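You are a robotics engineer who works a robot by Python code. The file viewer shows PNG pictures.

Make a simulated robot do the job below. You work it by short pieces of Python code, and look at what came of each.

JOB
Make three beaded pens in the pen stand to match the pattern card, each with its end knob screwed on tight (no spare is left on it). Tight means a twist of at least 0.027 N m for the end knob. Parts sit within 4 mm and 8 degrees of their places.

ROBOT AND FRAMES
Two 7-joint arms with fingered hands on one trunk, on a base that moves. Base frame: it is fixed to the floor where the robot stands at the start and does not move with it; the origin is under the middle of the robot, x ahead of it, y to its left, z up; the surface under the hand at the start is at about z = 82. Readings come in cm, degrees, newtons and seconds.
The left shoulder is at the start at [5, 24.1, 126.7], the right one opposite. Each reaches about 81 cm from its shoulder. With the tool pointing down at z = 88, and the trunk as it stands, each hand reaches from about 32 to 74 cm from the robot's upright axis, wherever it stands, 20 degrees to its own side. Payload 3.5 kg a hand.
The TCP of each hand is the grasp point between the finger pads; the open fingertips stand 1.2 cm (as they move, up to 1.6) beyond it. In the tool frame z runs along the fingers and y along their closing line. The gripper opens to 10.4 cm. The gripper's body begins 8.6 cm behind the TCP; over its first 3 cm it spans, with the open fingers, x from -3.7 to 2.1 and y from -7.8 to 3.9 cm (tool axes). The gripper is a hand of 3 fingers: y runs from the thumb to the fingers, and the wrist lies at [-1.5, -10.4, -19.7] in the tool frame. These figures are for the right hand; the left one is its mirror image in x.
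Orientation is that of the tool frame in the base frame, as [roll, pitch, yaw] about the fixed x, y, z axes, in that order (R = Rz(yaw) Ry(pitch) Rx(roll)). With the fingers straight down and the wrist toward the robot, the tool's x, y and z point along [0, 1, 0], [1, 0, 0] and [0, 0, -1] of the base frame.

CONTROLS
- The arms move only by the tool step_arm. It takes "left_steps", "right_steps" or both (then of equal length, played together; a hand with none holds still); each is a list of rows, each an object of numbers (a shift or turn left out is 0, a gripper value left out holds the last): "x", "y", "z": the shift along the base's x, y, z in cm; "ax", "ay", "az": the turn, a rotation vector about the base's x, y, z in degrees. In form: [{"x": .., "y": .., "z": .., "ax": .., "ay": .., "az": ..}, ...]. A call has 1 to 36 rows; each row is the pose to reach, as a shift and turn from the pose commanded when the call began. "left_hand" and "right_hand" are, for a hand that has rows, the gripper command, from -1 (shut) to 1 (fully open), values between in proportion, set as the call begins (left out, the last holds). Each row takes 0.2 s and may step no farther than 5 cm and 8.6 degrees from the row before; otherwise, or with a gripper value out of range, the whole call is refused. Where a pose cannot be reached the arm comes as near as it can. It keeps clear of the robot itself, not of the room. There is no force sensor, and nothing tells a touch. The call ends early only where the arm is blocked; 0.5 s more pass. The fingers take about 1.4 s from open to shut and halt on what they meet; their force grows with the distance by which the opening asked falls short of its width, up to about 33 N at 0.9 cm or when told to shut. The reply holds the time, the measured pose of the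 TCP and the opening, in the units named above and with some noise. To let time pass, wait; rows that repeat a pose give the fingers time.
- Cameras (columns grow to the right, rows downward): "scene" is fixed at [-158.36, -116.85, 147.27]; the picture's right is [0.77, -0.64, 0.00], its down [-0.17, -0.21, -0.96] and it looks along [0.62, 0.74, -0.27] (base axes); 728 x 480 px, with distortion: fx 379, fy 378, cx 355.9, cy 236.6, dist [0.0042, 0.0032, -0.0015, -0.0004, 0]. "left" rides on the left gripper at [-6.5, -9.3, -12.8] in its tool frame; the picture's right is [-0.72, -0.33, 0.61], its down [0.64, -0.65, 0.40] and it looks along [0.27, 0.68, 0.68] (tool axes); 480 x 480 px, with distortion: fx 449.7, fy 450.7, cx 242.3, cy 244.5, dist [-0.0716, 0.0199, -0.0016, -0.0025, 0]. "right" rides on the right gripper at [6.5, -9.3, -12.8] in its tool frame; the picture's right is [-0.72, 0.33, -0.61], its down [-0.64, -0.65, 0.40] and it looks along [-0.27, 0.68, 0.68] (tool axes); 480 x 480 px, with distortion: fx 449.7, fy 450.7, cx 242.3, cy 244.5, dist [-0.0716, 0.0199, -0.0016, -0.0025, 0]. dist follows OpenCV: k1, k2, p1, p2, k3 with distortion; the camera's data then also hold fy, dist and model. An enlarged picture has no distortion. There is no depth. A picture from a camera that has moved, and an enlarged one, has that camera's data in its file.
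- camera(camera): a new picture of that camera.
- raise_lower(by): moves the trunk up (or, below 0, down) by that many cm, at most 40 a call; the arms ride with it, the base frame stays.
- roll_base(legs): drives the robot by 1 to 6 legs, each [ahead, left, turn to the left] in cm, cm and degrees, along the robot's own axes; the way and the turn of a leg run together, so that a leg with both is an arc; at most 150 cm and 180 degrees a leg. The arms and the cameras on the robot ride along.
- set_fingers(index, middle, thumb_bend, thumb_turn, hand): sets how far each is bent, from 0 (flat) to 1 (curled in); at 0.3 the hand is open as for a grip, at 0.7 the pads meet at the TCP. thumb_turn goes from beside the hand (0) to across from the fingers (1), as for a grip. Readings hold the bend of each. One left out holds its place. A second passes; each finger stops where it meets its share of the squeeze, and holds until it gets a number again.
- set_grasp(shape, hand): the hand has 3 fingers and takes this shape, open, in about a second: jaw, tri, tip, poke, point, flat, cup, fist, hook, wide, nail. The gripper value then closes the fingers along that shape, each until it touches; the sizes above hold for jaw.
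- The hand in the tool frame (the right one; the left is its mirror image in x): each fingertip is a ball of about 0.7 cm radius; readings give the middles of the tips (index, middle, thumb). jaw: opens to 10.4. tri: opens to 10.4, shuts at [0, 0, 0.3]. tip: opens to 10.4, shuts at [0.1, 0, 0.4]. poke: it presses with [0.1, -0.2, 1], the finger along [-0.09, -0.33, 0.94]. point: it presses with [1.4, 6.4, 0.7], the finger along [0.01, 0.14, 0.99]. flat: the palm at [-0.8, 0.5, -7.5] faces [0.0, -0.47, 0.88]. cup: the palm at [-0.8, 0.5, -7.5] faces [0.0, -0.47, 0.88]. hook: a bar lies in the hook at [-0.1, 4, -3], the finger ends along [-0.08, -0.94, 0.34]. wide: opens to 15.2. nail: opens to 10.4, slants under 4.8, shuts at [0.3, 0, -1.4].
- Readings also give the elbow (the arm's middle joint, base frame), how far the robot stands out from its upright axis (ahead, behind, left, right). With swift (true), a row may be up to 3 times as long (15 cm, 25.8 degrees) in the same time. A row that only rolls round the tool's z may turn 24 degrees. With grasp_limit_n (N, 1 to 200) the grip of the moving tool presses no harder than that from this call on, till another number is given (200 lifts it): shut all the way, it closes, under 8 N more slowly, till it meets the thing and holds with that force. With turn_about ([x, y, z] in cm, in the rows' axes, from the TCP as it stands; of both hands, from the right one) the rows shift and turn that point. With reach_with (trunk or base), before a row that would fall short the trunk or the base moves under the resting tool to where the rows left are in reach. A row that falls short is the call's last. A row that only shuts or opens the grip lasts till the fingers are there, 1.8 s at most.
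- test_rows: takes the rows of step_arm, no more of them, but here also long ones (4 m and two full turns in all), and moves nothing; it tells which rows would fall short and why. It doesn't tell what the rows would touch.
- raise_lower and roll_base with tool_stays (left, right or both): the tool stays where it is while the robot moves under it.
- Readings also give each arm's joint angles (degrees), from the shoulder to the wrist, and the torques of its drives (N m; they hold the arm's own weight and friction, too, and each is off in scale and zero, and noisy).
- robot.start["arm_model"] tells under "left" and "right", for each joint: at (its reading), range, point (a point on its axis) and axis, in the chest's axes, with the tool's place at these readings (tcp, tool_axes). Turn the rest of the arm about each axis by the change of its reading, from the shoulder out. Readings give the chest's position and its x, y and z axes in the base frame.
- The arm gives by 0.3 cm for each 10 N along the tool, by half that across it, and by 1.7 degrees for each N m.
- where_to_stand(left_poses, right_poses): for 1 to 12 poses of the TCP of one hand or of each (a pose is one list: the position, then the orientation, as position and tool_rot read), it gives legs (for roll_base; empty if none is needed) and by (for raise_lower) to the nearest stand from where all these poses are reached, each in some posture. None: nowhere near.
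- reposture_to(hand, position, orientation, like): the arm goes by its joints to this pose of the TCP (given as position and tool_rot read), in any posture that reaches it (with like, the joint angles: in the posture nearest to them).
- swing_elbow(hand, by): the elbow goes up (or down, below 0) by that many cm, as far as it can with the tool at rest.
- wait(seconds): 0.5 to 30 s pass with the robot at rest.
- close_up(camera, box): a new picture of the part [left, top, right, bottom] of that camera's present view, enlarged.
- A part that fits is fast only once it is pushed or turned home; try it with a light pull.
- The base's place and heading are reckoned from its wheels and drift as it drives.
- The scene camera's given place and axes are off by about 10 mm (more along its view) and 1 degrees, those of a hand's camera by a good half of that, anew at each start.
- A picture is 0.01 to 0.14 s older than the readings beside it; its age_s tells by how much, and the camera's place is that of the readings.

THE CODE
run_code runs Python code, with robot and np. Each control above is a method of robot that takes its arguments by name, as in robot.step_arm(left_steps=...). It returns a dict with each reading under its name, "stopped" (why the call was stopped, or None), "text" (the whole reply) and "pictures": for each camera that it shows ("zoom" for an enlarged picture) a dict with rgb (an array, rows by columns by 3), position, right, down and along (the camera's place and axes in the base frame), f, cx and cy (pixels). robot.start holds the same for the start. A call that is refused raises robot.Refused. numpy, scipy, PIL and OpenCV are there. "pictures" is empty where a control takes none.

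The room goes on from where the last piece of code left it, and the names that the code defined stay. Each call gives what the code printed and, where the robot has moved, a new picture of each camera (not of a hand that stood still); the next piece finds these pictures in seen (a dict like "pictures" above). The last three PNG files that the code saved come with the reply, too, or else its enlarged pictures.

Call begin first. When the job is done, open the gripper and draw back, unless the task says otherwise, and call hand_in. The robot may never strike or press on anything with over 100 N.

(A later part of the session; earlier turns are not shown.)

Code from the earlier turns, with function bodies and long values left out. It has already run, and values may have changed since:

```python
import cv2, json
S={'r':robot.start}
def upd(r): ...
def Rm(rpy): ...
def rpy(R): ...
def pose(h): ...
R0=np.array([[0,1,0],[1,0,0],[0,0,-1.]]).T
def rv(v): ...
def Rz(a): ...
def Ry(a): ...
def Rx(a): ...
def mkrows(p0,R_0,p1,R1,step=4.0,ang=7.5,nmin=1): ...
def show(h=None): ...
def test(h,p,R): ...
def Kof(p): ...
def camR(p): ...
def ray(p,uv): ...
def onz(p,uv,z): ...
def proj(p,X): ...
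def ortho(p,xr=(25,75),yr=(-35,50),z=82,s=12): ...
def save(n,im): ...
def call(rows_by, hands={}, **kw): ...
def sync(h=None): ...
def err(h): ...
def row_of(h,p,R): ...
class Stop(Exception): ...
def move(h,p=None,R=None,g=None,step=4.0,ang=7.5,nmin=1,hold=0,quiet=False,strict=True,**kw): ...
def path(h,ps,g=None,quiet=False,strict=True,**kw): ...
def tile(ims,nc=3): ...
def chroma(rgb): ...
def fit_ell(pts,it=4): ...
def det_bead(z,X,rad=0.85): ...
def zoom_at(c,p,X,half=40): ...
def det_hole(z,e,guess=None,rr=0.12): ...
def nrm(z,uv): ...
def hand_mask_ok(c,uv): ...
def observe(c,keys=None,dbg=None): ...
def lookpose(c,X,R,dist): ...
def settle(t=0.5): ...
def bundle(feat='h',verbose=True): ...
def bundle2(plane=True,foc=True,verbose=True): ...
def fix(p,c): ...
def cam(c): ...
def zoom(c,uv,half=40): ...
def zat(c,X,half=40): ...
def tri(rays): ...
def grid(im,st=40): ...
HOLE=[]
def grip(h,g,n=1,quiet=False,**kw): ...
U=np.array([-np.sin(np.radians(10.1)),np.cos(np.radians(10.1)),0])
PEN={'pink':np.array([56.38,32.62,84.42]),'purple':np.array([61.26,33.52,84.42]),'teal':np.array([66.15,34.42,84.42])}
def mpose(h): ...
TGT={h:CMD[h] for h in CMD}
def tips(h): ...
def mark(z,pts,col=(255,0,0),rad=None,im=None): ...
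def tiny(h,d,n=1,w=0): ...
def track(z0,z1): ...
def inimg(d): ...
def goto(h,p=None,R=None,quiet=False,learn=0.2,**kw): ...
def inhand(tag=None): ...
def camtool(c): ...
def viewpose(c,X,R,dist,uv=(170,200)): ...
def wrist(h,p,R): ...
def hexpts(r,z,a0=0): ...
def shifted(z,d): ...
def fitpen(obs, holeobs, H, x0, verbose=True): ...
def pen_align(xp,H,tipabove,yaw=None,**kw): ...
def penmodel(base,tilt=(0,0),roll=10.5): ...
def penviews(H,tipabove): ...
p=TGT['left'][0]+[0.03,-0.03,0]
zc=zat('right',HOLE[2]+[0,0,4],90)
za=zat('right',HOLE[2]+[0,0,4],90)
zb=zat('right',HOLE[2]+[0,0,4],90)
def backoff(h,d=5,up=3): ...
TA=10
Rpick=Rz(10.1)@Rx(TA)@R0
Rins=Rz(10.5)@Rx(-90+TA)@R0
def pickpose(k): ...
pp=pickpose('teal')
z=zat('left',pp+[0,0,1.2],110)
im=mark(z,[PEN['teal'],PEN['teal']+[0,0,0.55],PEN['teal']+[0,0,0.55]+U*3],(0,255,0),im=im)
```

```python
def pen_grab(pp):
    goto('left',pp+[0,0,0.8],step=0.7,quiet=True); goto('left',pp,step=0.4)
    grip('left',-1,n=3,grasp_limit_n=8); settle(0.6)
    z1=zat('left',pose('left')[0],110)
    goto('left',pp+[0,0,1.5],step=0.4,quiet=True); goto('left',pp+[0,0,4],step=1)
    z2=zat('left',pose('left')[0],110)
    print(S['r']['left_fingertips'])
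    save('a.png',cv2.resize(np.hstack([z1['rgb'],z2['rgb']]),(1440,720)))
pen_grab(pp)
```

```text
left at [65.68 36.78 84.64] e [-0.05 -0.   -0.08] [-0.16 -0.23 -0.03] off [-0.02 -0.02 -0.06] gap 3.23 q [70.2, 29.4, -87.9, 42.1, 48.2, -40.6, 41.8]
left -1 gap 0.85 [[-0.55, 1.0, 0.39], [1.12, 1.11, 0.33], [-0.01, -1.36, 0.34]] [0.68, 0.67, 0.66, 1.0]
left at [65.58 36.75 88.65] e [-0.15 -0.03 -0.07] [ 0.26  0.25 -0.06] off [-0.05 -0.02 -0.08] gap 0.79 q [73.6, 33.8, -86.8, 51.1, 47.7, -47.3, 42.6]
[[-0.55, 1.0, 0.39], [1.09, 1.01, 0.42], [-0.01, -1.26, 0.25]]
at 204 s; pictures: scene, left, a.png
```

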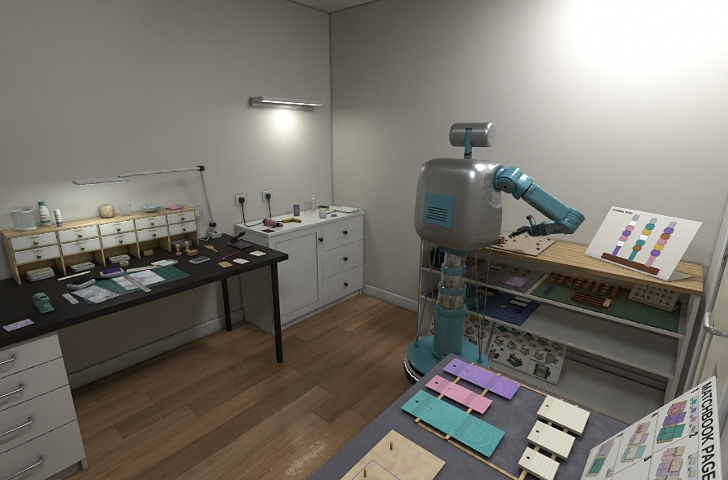

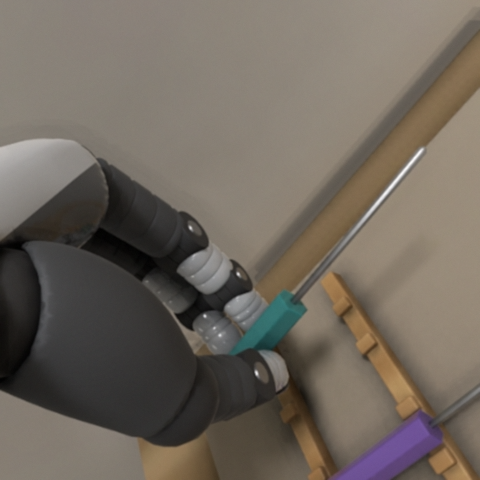

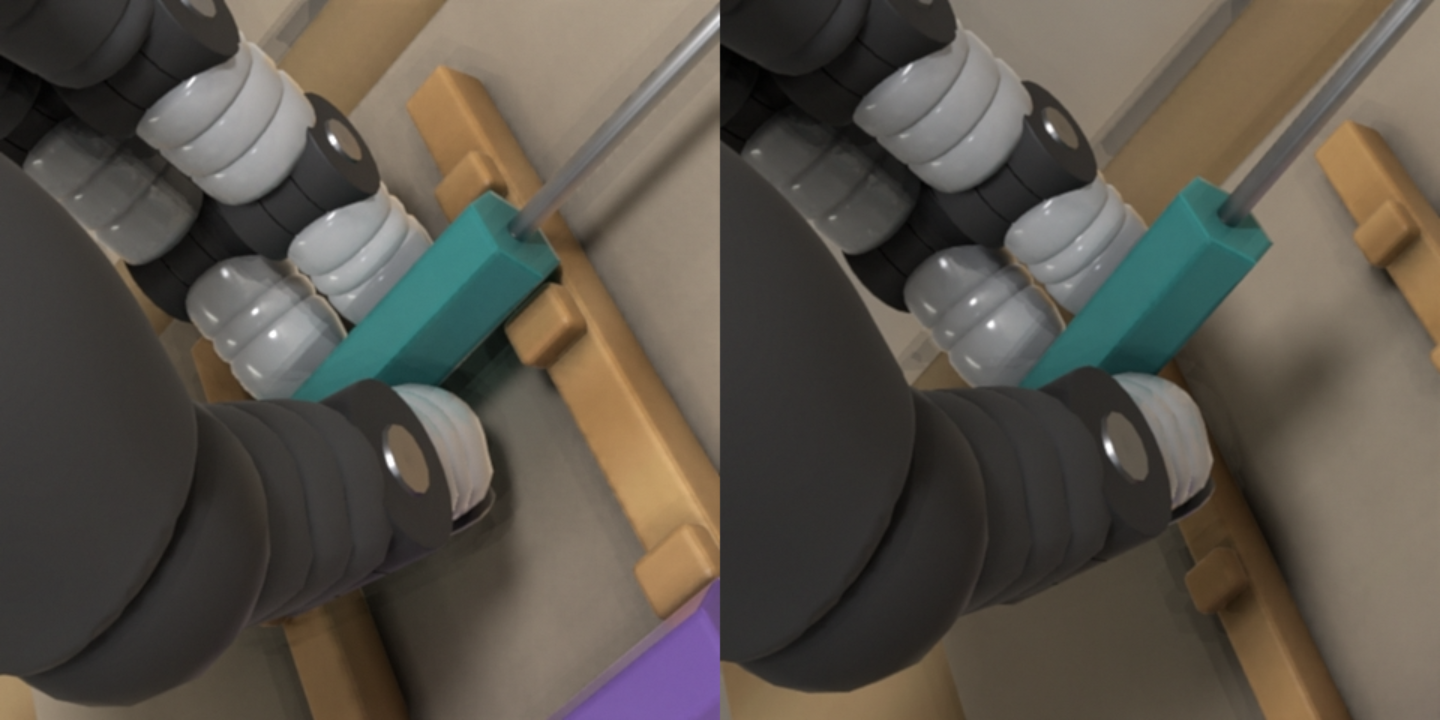

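```python
def pen_bring(H):
    goto('left',[56,32,97],step=2,quiet=True)
    goto('left',[51,25,99],Rins,step=2,ang=5,quiet=True)
    goto('left',H+[0.3,3,9],step=2,quiet=True); goto('left',H+[0,0,7.5],step=1); settle(1)
pen_bring(HOLE[1])
Z=penviews(HOLE[1],2.0)
```

```text
left at [44.4  10.3  94.56] e [-0.02 -0.03 -0.07] [-0.09 -0.07  0.2 ] off [ 0.01 -0.01 -0.09] gap 0.82 q [5.6, 41.1, -34.5, 105.7, 127.4, -5.5, -10.4]
at 214 s; pictures: scene, left, a.png
```

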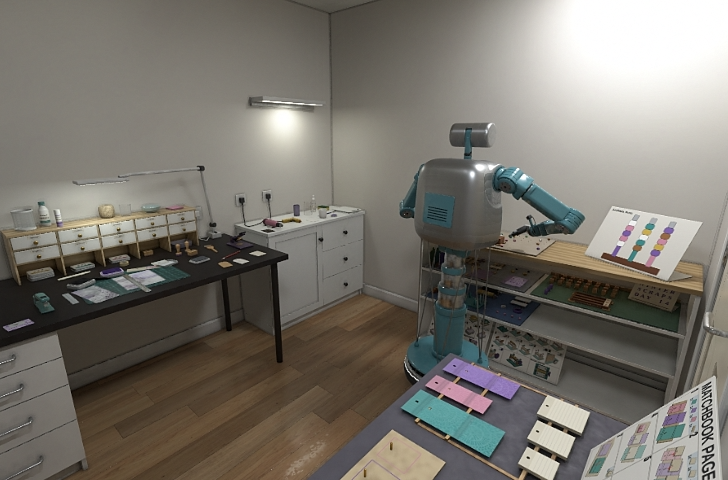

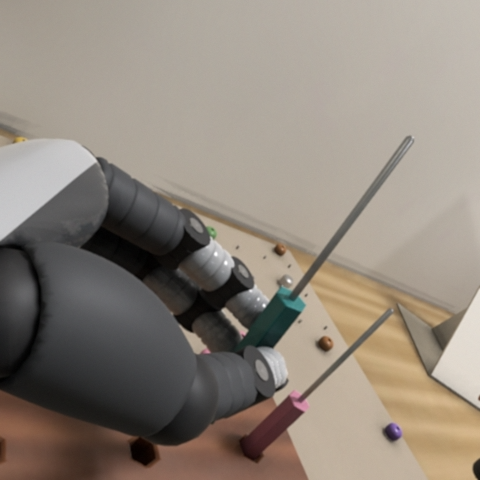

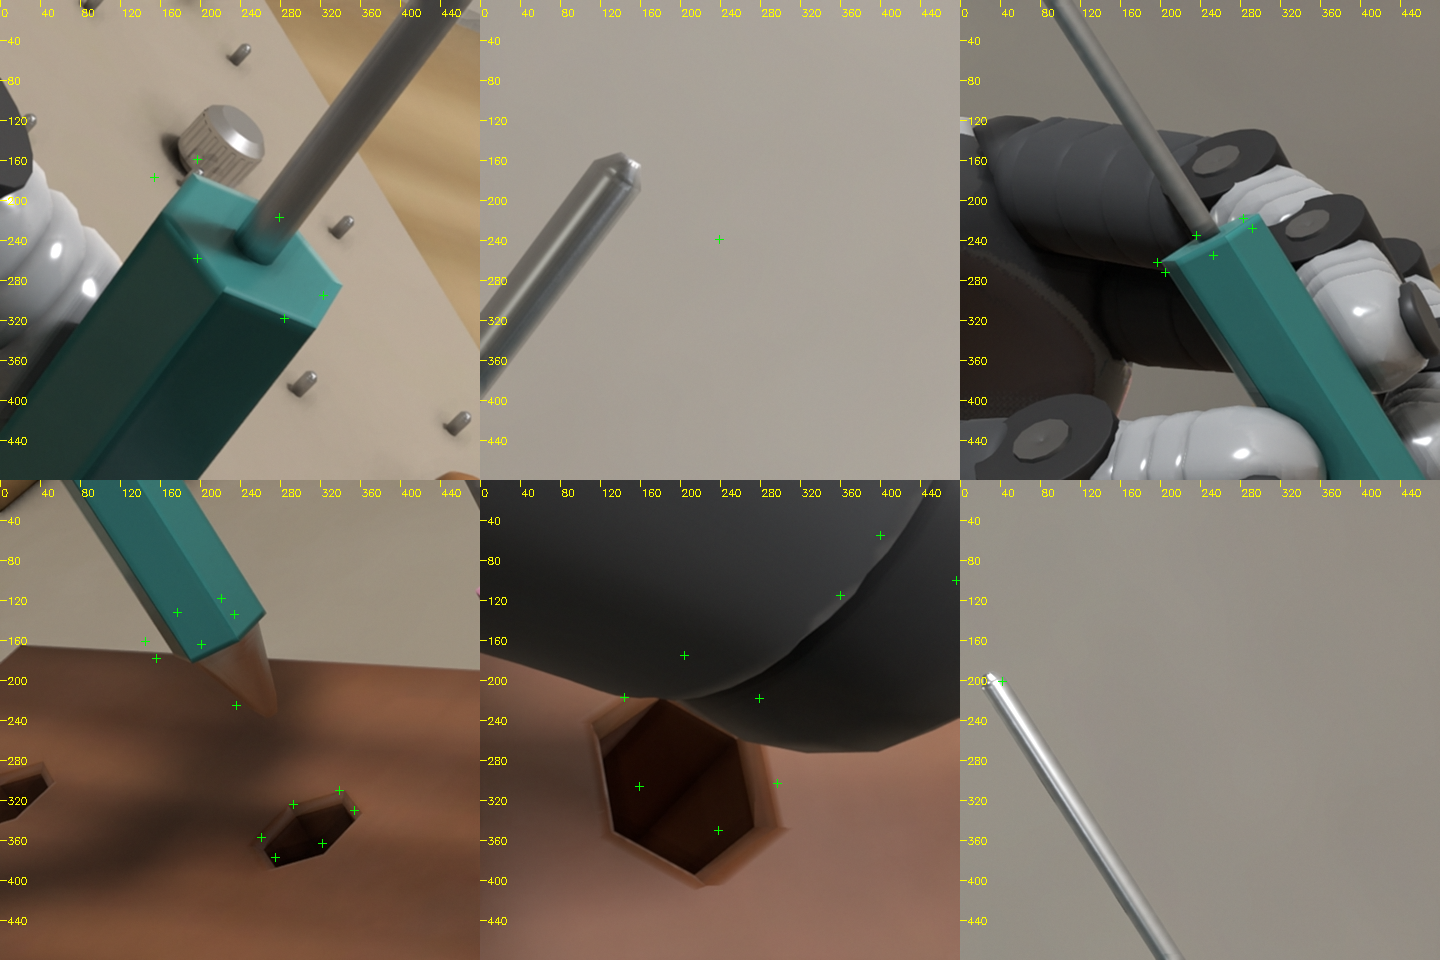

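```python
obs=[(Z[0],'top',v) for v in [(194,172),(342,287),(316,328),(224,289),(164,213)]]+[(Z[1],'end',(152,162))]+[(Z[2],'top',v) for v in [(296,212),(301,218),(262,241),(214,261),(201,261)]]+[(Z[3],'bot',v) for v in [(265,134),(238,160),(192,182)]]+[(Z[3],'tip',(271,233)),(Z[5],'end',(27,195))]
ho=[(Z[3],'hin',v) for v in [(341,322),(296,336),(264,368)]]+[(Z[4],'hin',v) for v in [(124,279),(134,351),(215,395),(275,346),(259,261)]]
xp,M=fitpen(obs,ho,HOLE[1],pose('left')[0]+[0,0,2.4])
p,R=pen_align(xp,HOLE[1],0.8); print(p-TGT['left'][0],wrist('left',p,R))
goto('left',p,R,ang=3,step=0.4); settle(1)
Z=penviews(HOLE[1],0.8)
```

```text
cost 15.019788330808979 base [44.54 10.22 97.21] tilt [-7.11  1.05] roll vs hole 10.636869234560564 camshift [ 0.24 -0.07  0.21  0.08  0.01  0.16] dims [0.63 6.61 6.53 7.82] tip [44.4   9.25 89.45] tip-H [-0.02 -1.08  2.32]
[ 0.01  0.44 -1.41] [33.95 30.11 97.05]
left at [44.37 10.79 93.2 ] e [-0.06  0.03 -0.02] [ 0.    0.43 -0.  ] off [ 0.   -0.01 -0.09] gap 0.81 q [15.0, 45.6, -41.0, 99.7, 128.9, -15.6, -12.5]
at 216 s; pictures: scene, left, a.png
```

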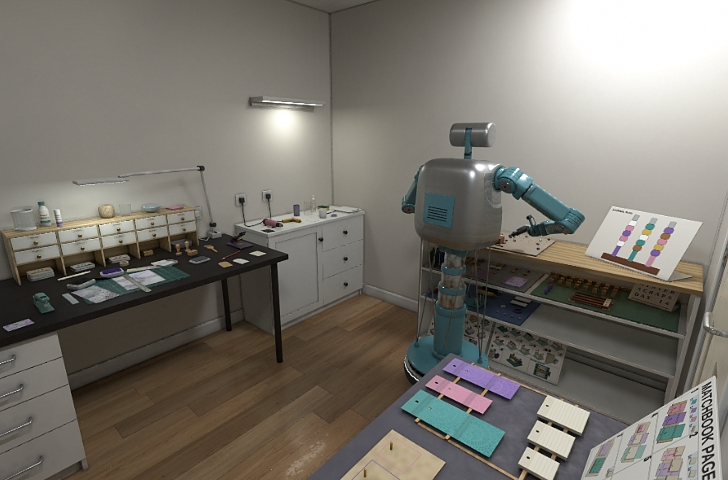

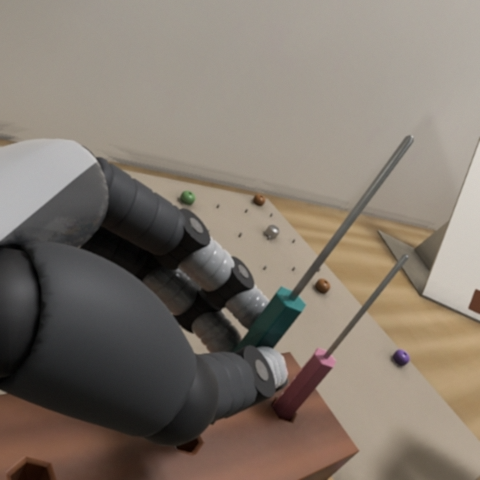

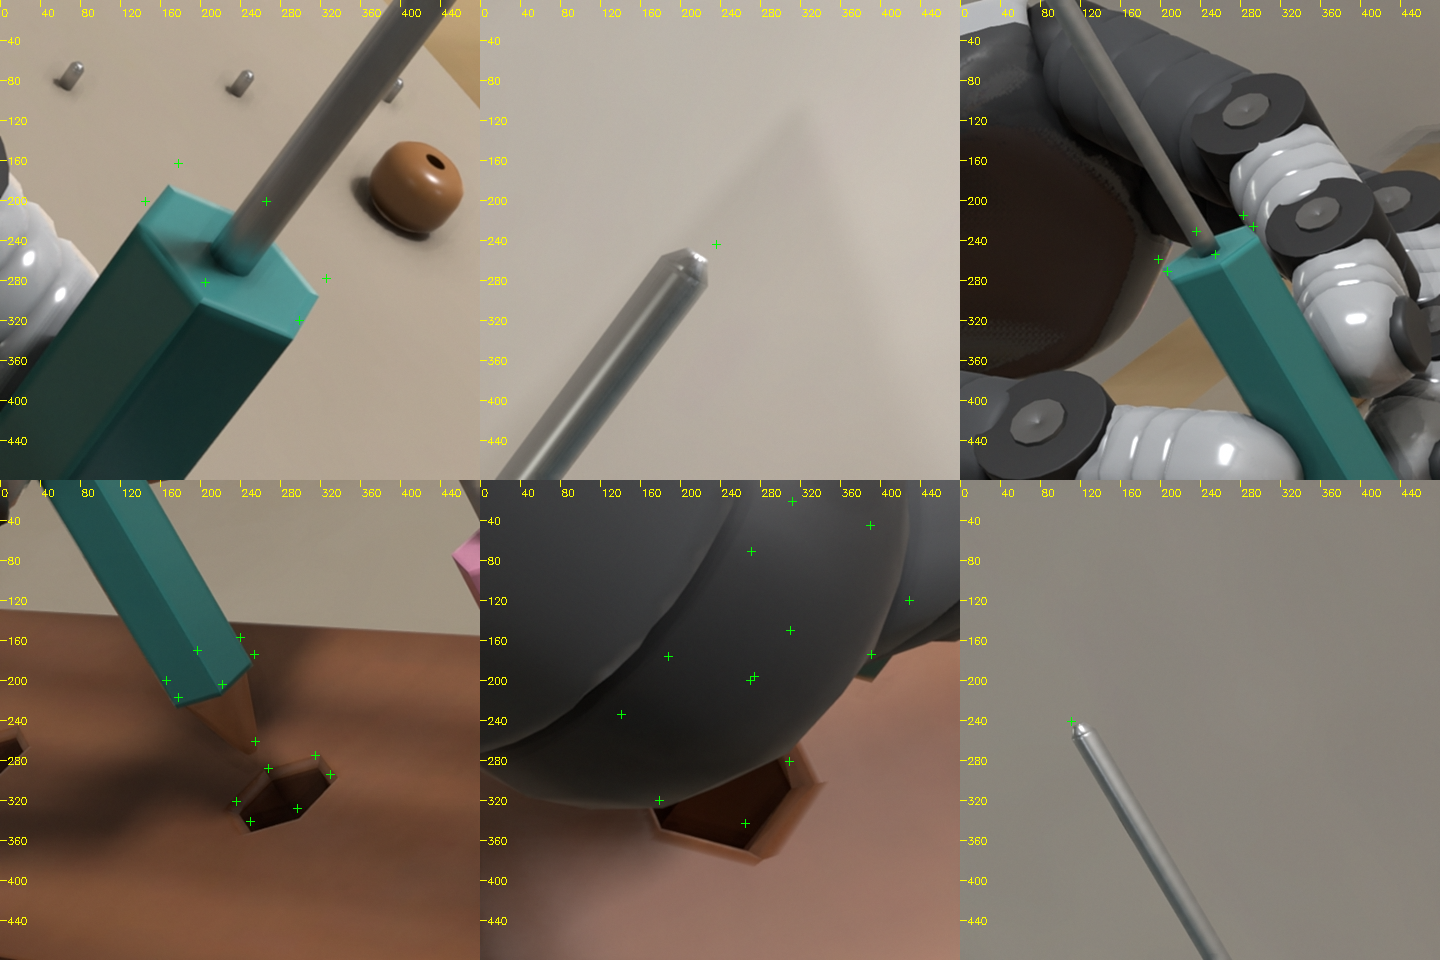

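```python
def pen_insert(H,above,dxy=(0,0)):
    p=TGT['left'][0]+[dxy[0],dxy[1],0]
    goto('left',p-[0,0,above+0.8],step=0.3,learn=0,quiet=True); settle()
    za=zat('right',H+[0,0,0.6])
    goto('left',p-[0,0,above+1.8],step=0.2,learn=0); settle()
    zb=zat('right',H+[0,0,0.6]); zc=zat('right',H+[0,0,4],90)
    print(tips('left'))
    save('a.png',tile([za['rgb'],zb['rgb'],zc['rgb']]))
pen_insert(HOLE[1],0.8,(0.03,-0.02))
```

```text
left at [44.43 10.7  90.69] e [-0.03 -0.04  0.07] [ 0.01  0.55 -0.09] off [ 0.   -0.01 -0.09] gap 0.83 q [12.4, 40.8, -37.5, 94.3, 128.9, -19.8, -17.5]
[[45.42 10.14 91.27]
 [45.42 10.58 89.53]
 [43.26 10.43 90.68]]
at 220 s; pictures: scene, left, a.png
```

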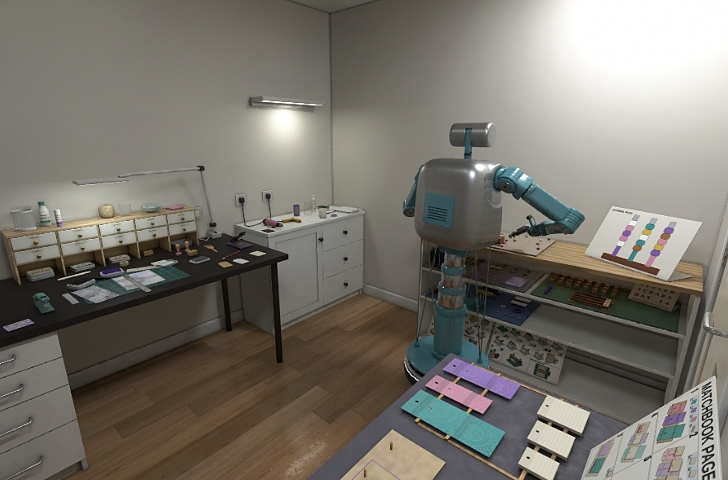

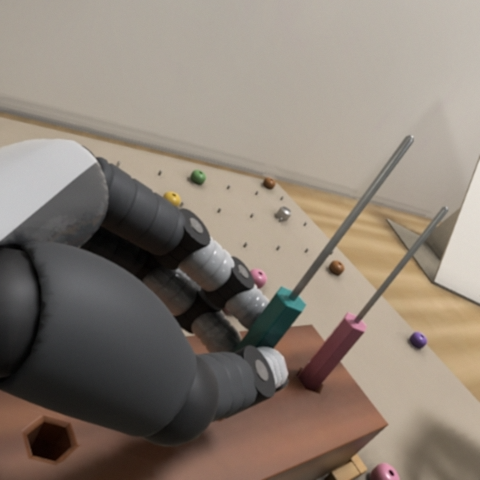

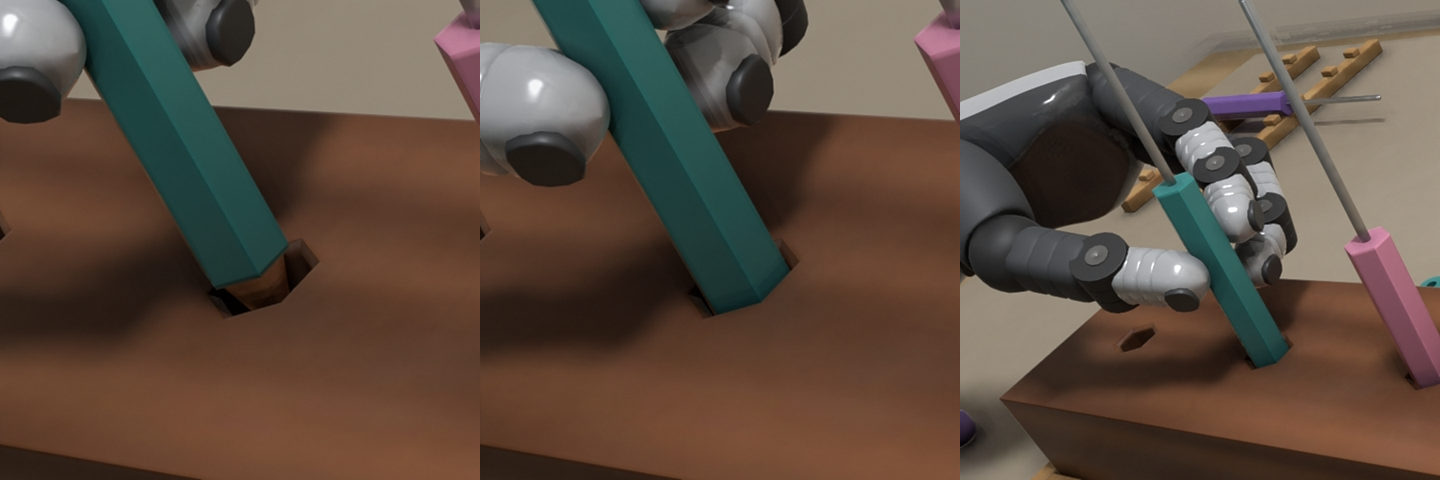

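```python
def pen_release(H,d=1.0):
    goto('left',TGT['left'][0]-[0,0,d],step=0.2,learn=0); settle()
    za=zat('right',H+[0,0,4],90)
    grip('left',-0.45); settle()
    zb=zat('right',H+[0,0,4],90)
    save('a.png',tile([za['rgb'],zb['rgb']],2))
pen_release(HOLE[1])
```

```text
left at [44.37 10.64 89.59] e [-0.09 -0.1  -0.03] [0.   0.43 0.1 ] off [ 0.   -0.01 -0.09] gap 0.81 q [11.3, 38.9, -36.0, 92.1, 129.1, -21.5, -19.8]
left -0.45 gap 2.7 [[-0.62, 2.04, 0.41], [1.08, 2.14, 0.44], [-0.02, -2.16, 0.27]] [0.59, 0.59, 0.59, 1.0]
at 224 s; pictures: scene, left, a.png
```

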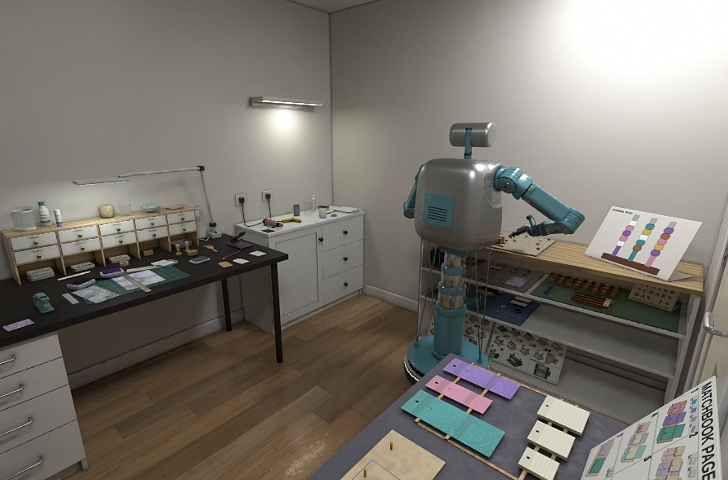

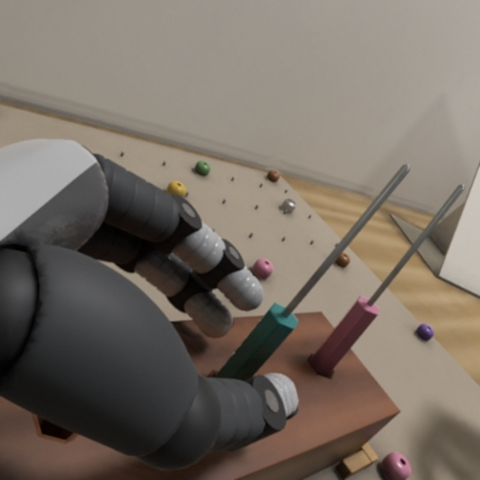

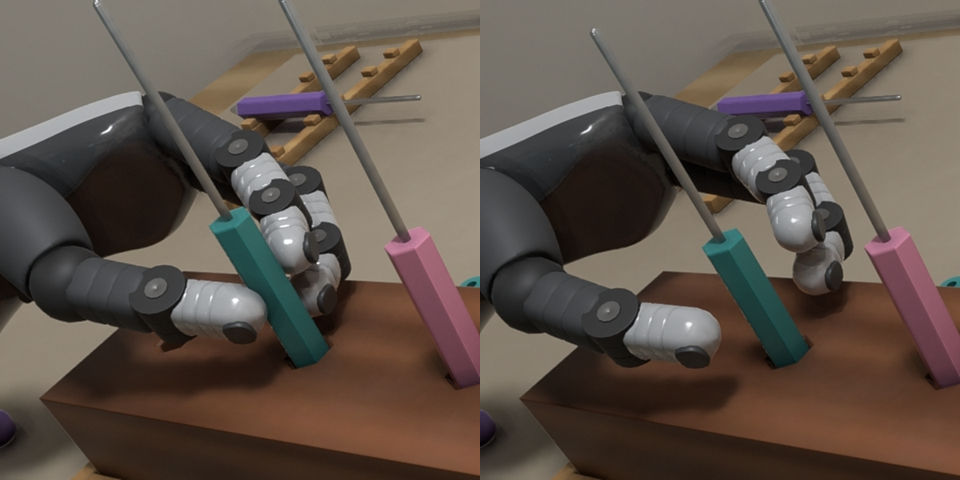

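```python
backoff('left',6,4)
goto('left',[50,26,100],Rins,quiet=True)
pp=pickpose('purple'); grip('left',-0.35)
goto('left',[56,34,98],Rpick,quiet=True); goto('left',pp+[0,0,7],quiet=True); goto('left',pp+[0,0,2.2],step=1.5); settle()
z=zat('left',pp+[0,0,1.2],110)
im=mark(z,tips('left'),rad=0.7); im=mark(z,[PEN['purple'],PEN['purple']+[0,0,0.55],PEN['purple']+[0,0,0.55]+U*3],(0,255,0),im=im)
save('b.png',im)
pen_grab(pp)
```

```text
left at [44.49 16.64 93.67] e [ 0.08 -0.1   0.05] [-0.02  0.26 -0.33] off [ 0.   -0.02 -0.11] gap 2.8 q [9.2, 48.7, -30.2, 96.9, 134.6, -25.7, -17.6]
left -0.35 gap 3.34 [[-0.64, 2.39, 0.44], [1.09, 2.44, 0.43], [0.04, -2.48, 0.25]] [0.57, 0.57, 0.57, 1.0]
left at [60.79 36.03 86.83] e [-0.05  0.15 -0.09] [ 0.23 -0.16  0.07] off [ 0.03 -0.01 -0.08] gap 3.36 q [61.8, 42.2, -73.4, 71.0, 33.3, -55.6, 49.8]
left at [60.7  35.79 84.75] e [-0.14 -0.09  0.03] [ 0.23 -0.16  0.07] off [-0.   -0.01 -0.08] gap 3.36 q [60.1, 40.2, -73.5, 67.3, 31.8, -52.9, 50.2]
left -1 gap 0.74 [[-0.56, 1.04, 0.49], [1.1, 0.91, 0.38], [0.07, -1.19, 0.3]] [0.68, 0.68, 0.66, 1.0]
left at [60.78 35.92 88.82] e [-0.06  0.04  0.1 ] [-0.02  0.1  -0.38] off [-0.02  0.01 -0.06] gap 0.71 q [62.8, 43.2, -71.8, 73.1, 35.0, -58.0, 47.7]
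[[-0.65, 0.88, 0.41], [1.08, 0.77, 0.27], [-0.1, -1.15, 0.29]]
at 240 s; pictures: scene, left, b.png, a.png
```

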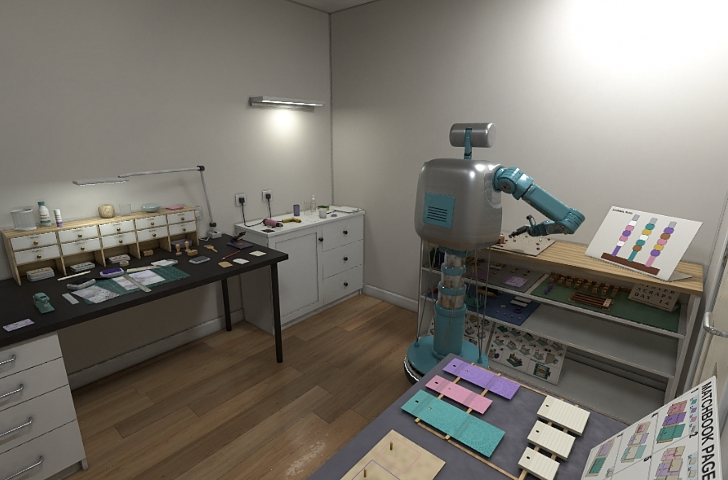

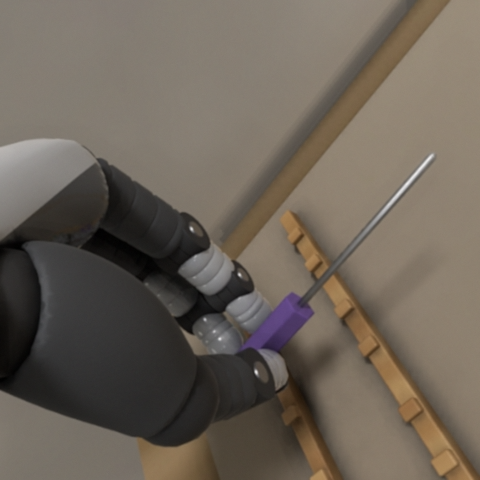

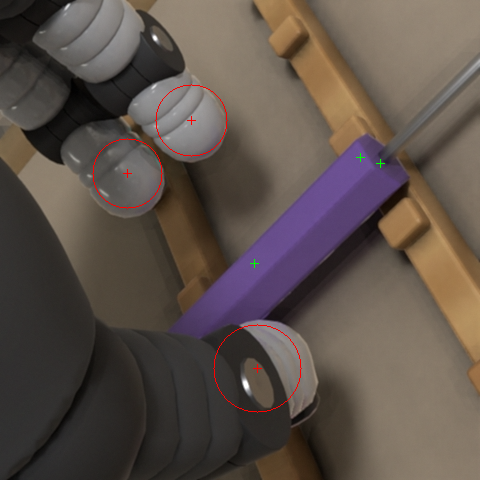

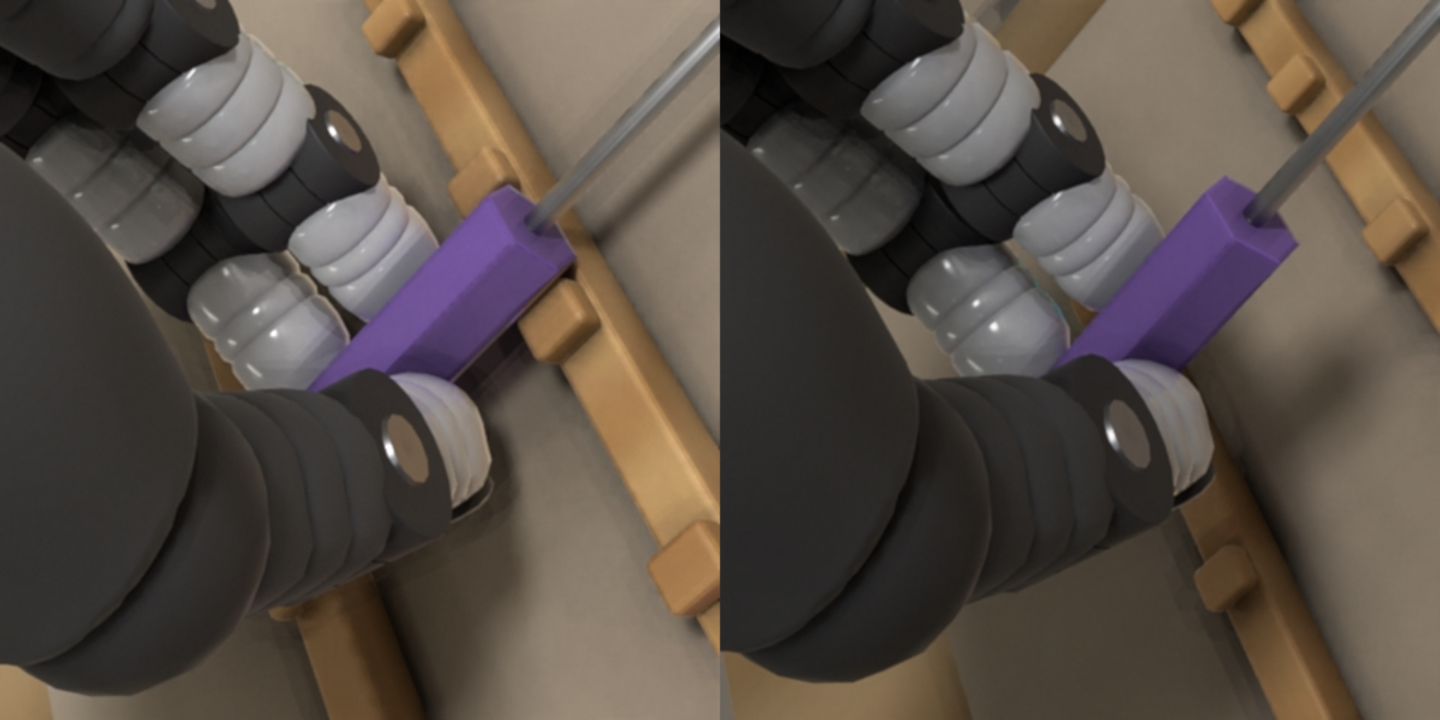

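```python
za=zoom('left',(290,310),70); settle(4); zb=zoom('left',(290,310),70)
print(S['r']['left_fingertips'],S['r']['left_finger_gap'])
save('a.png',tile([za['rgb'],zb['rgb']],2))
```

```text
[[-0.63, 1.04, 0.42], [1.17, 0.95, 0.45], [-0.1, -1.15, 0.29]] 0.67
at 244 s; pictures: scene, a.png
```

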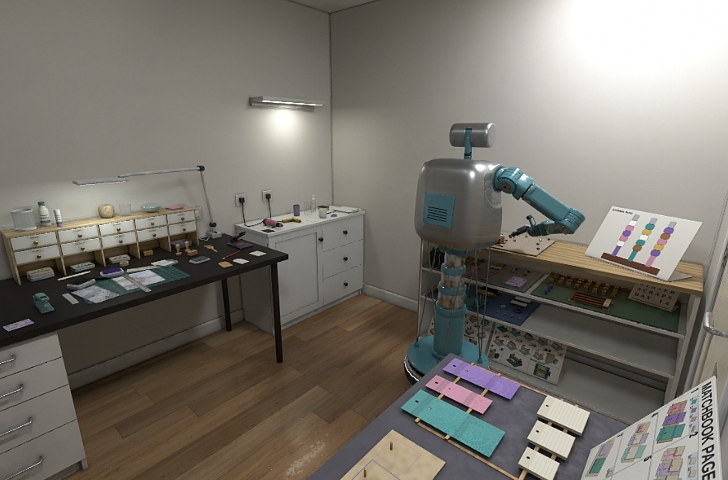

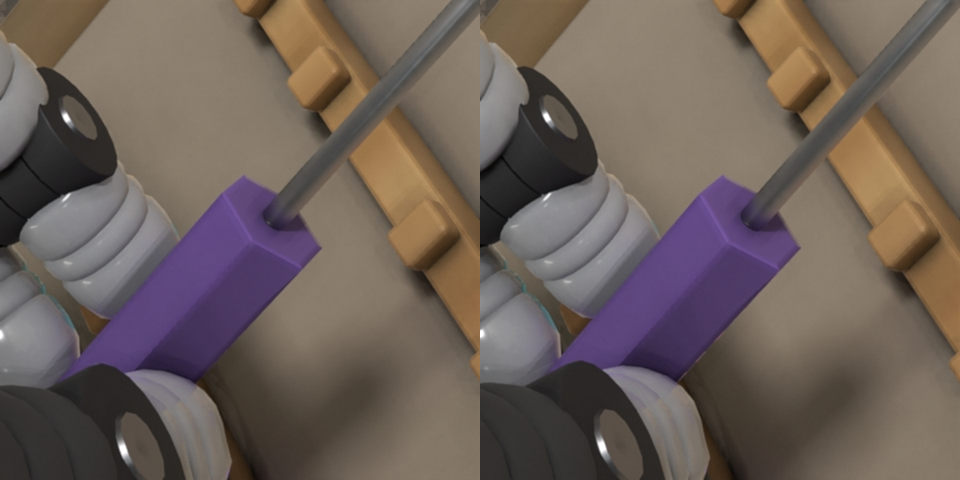

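```python
goto('left',[56,32,97],step=2,quiet=True)
goto('left',[51,28,98],Rins,step=2,ang=5,quiet=True)
H=HOLE[0]
goto('left',H+[0.3,3,9],step=2,quiet=True); goto('left',H+[0,0.5,7.8],step=1); settle(1)
Z=penviews(H,2.3)
```

```text
left at [43.23 17.24 94.98] e [-0.01  0.02  0.07] [-0.4  -0.04 -0.1 ] off [ 0.01 -0.04 -0.07] gap 0.01 q [-4.2, 43.8, -19.1, 104.6, 133.8, -18.0, -15.4]
at 253 s; pictures: scene, left, a.png
```

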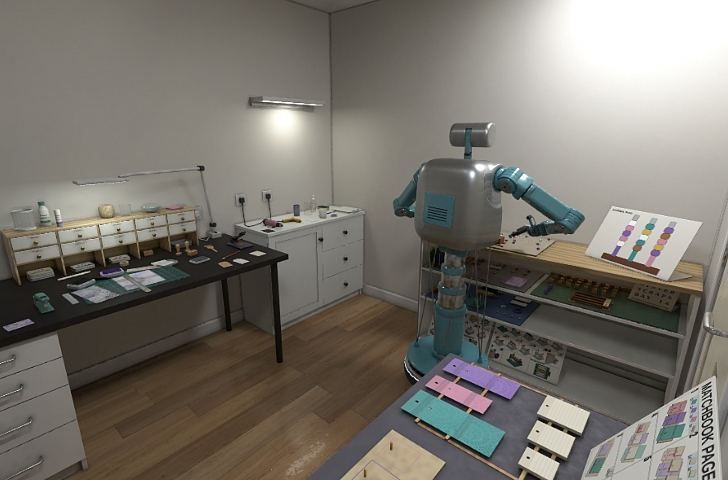

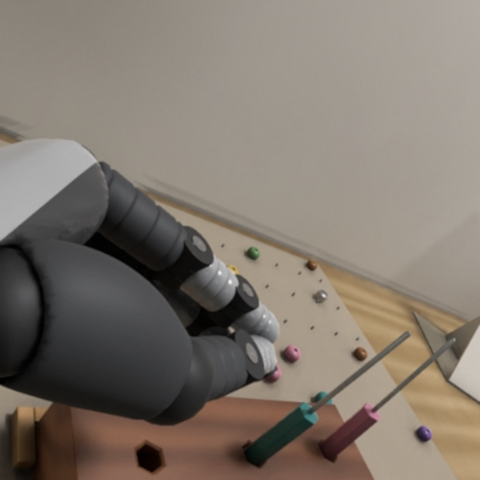

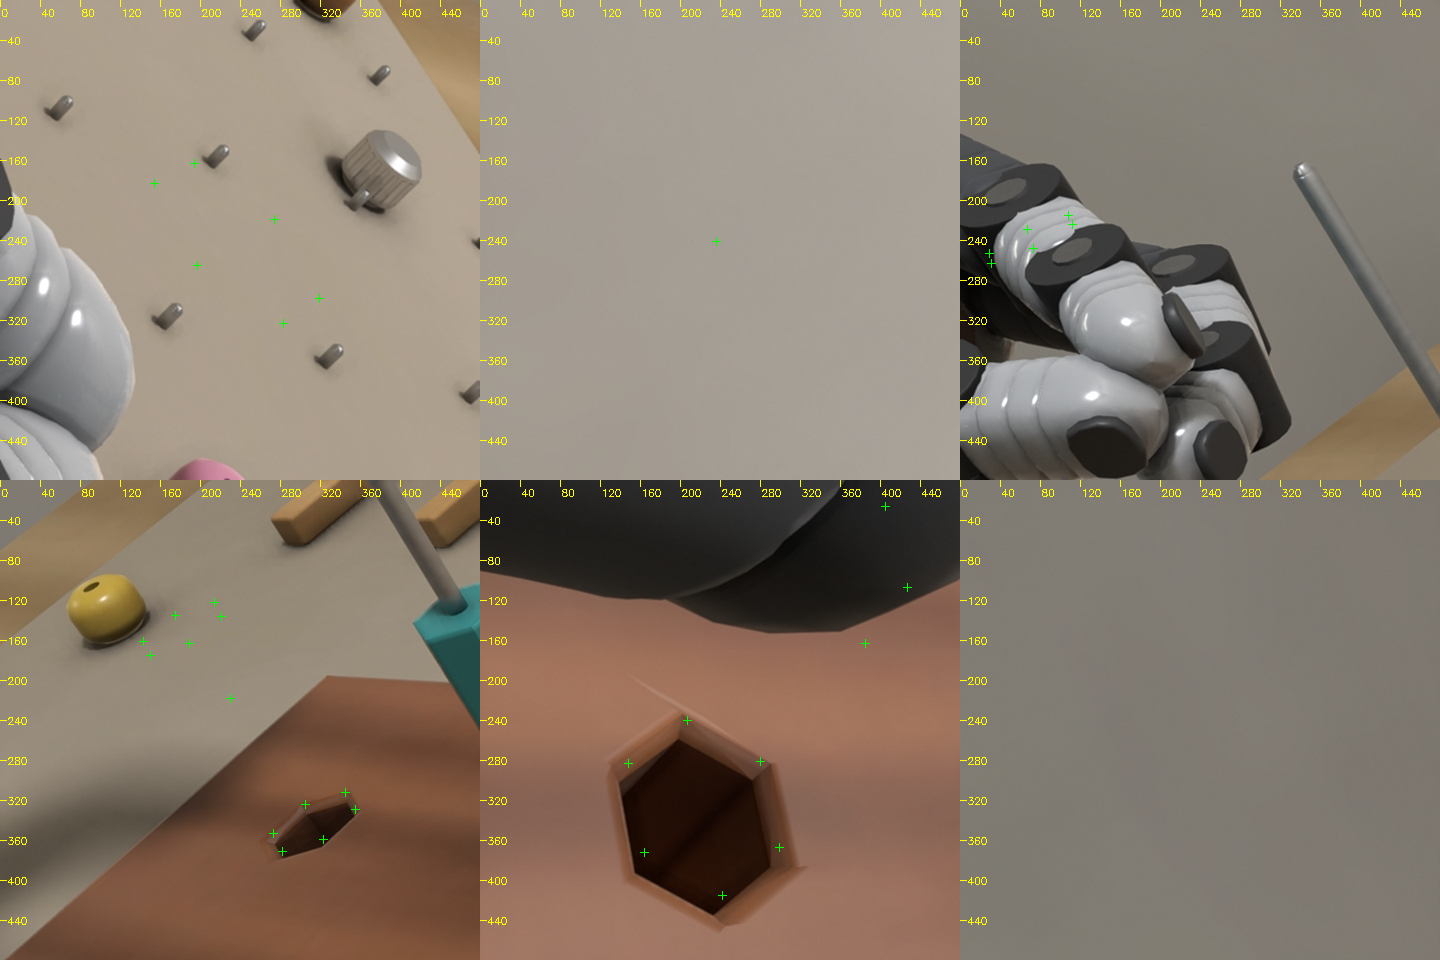

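```python
pr=cam('right'); save('b.png',cv2.resize(pr['rgb'],(960,960)))
goto('left',H+[2,8,14],quiet=True)
R=Ry(20)@R0
goto('left',[45,29,104],R); grip('left',0.6); settle()
pl=cam('left'); save('a.png',ortho(pl,xr=(32,76),yr=(5,50),z=83.5,s=20))
```

```text
left at [ 44.81  29.06 104.07] e [-0.19  0.06  0.07] [ 0.3 -0.   0. ] off [-0.02 -0.03 -0.03] gap 0.01 q [64.4, 57.7, -52.6, 111.6, 66.4, -94.0, 44.9]
left 0.6 gap 8.44 [[-0.65, 4.8, 0.39], [1.12, 4.82, 0.35], [0.05, -4.89, 0.4]] [0.38, 0.38, 0.39, 0.99]
at 258 s; pictures: scene, left, b.png, a.png
```

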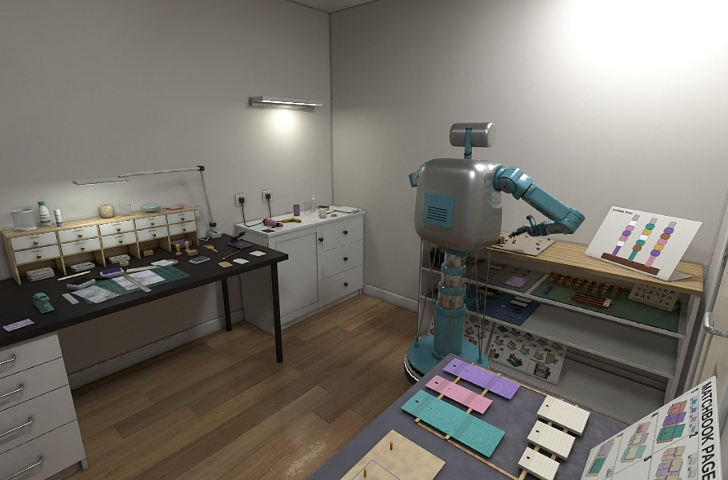

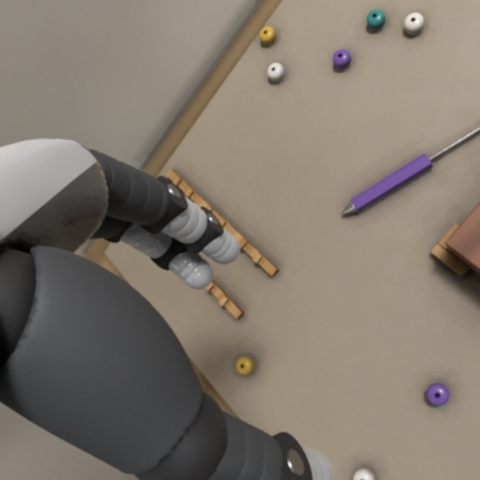

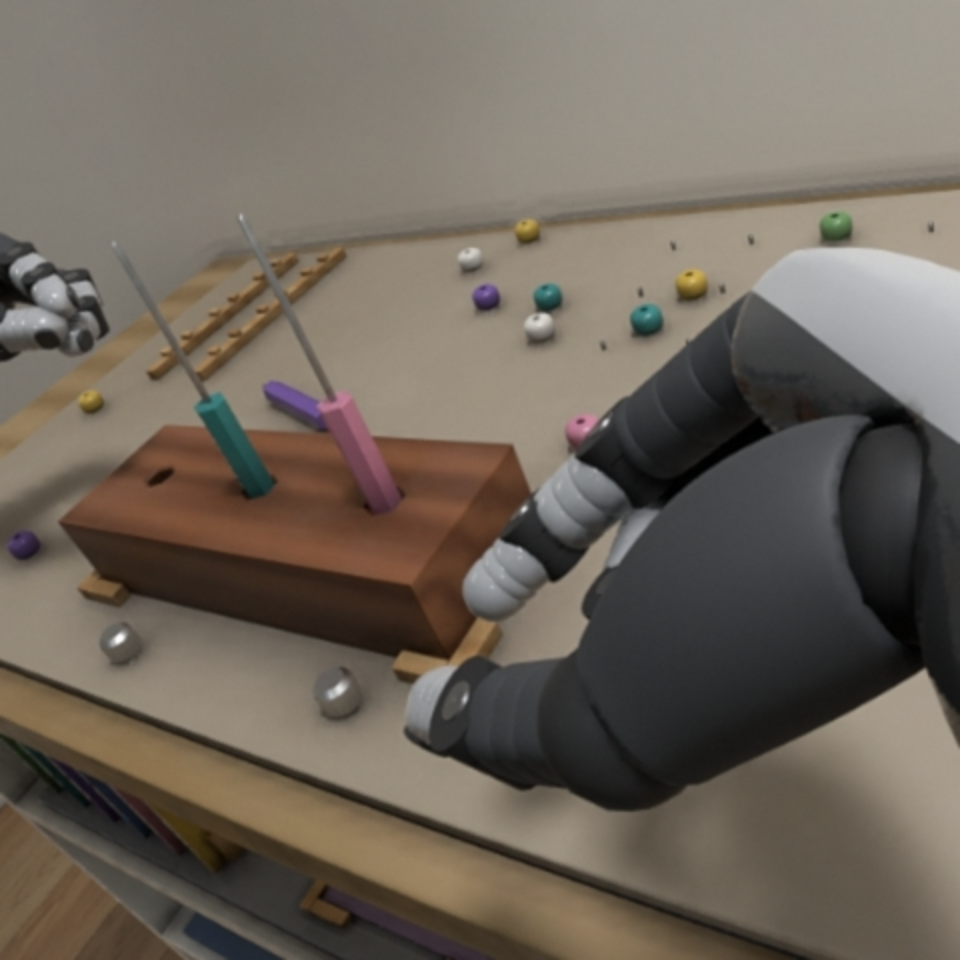

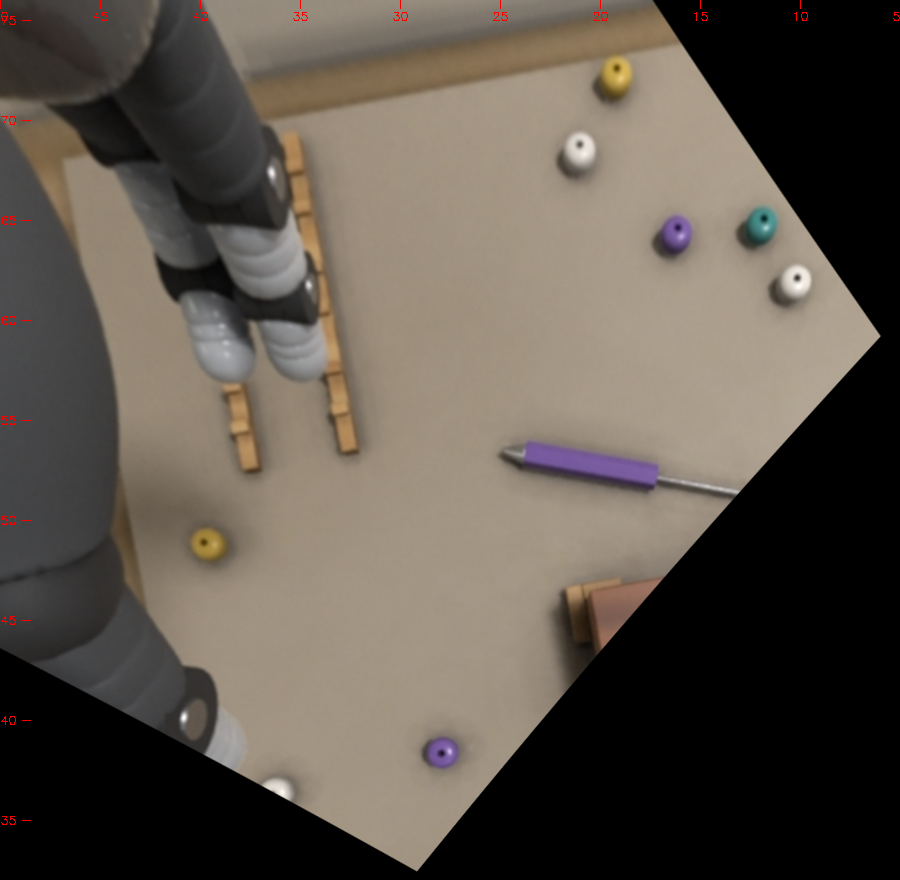

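```python
R=Ry(25)@R0
goto('left',[52,20,108],R); settle()
pl=cam('left'); save('a.png',ortho(pl,xr=(38,76),yr=(-12,35),z=83.5,s=20))
```

```text
left at [ 52.04  19.86 107.96] e [ 0.04 -0.14 -0.04] [ 0.2 -0.   0.1] off [-0.01 -0.06 -0.03] gap 8.44 q [78.0, 32.7, -56.9, 86.6, 64.2, -103.8, 43.7]
at 260 s; pictures: scene, left, a.png
```

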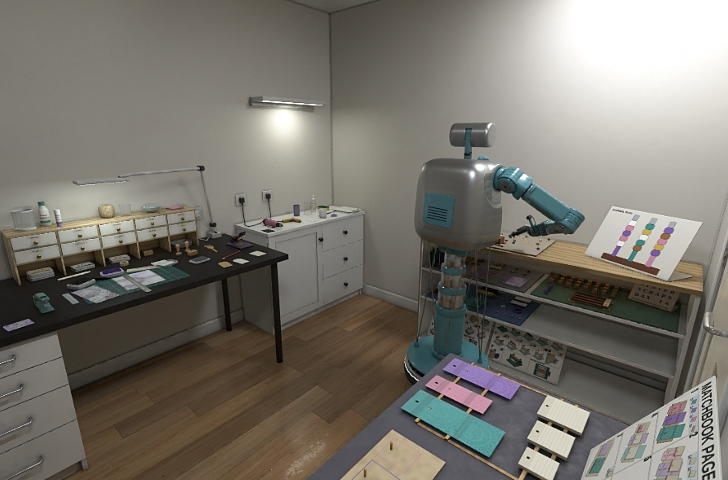

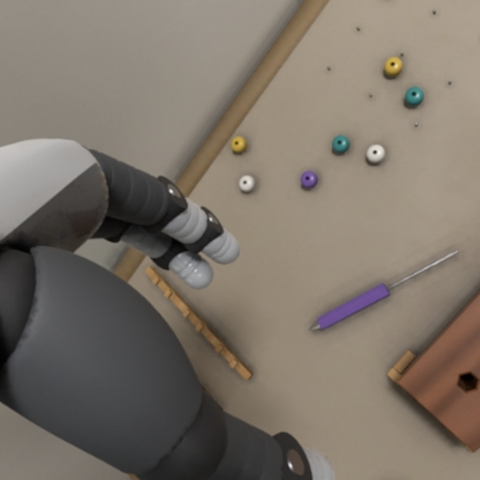

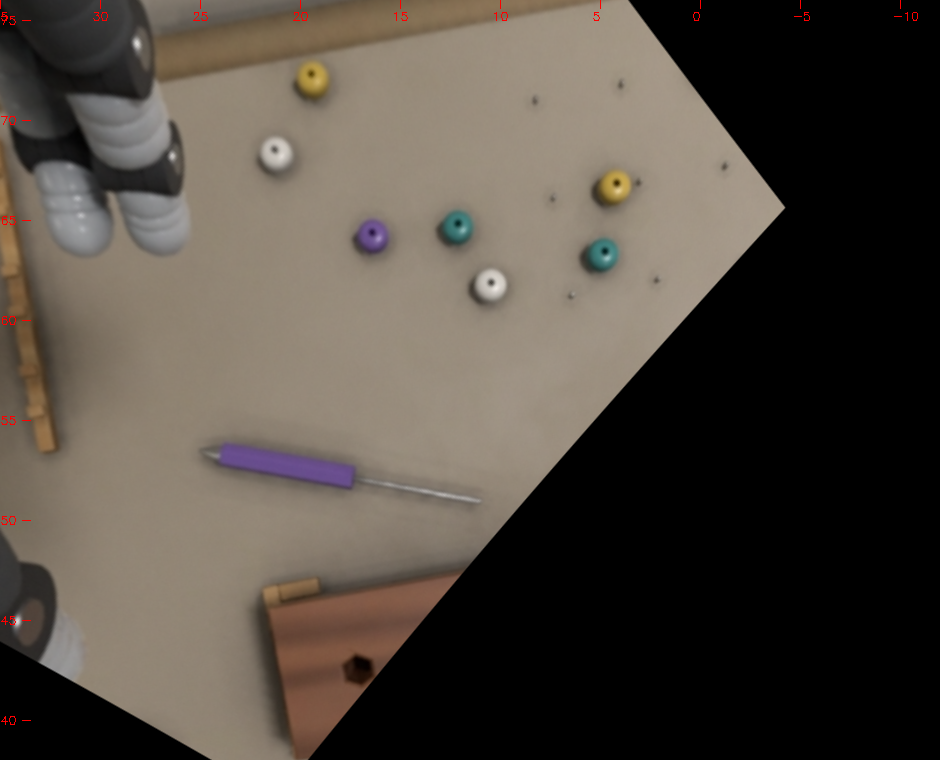

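```python
pl_pen=pl
PZa=[zat('left',X) for X in [(53.3,25,83.5),(52.2,17.2,83.5),(51,11,83.5)]]
goto('left',[49,6,110],R); settle()
pl=cam('left'); save('a.png',ortho(pl,xr=(38,76),yr=(-20,27),z=83.5,s=20))
PZb=[zat('left',X) for X in [(53.3,25,83.5),(52.2,17.2,83.5),(51,11,83.5)]]
save('b.png',tile([grid(z['rgb']) for z in PZa+PZb]))
```

```text
left at [ 48.93   5.98 109.82] e [-0.07 -0.02 -0.18] [ 0.2 -0.1  0.1] off [-0.03 -0.07 -0.07] gap 8.44 q [88.2, 17.9, -70.8, 86.5, 71.0, -101.8, 63.6]
at 262 s; pictures: scene, left, a.png, b.png
```

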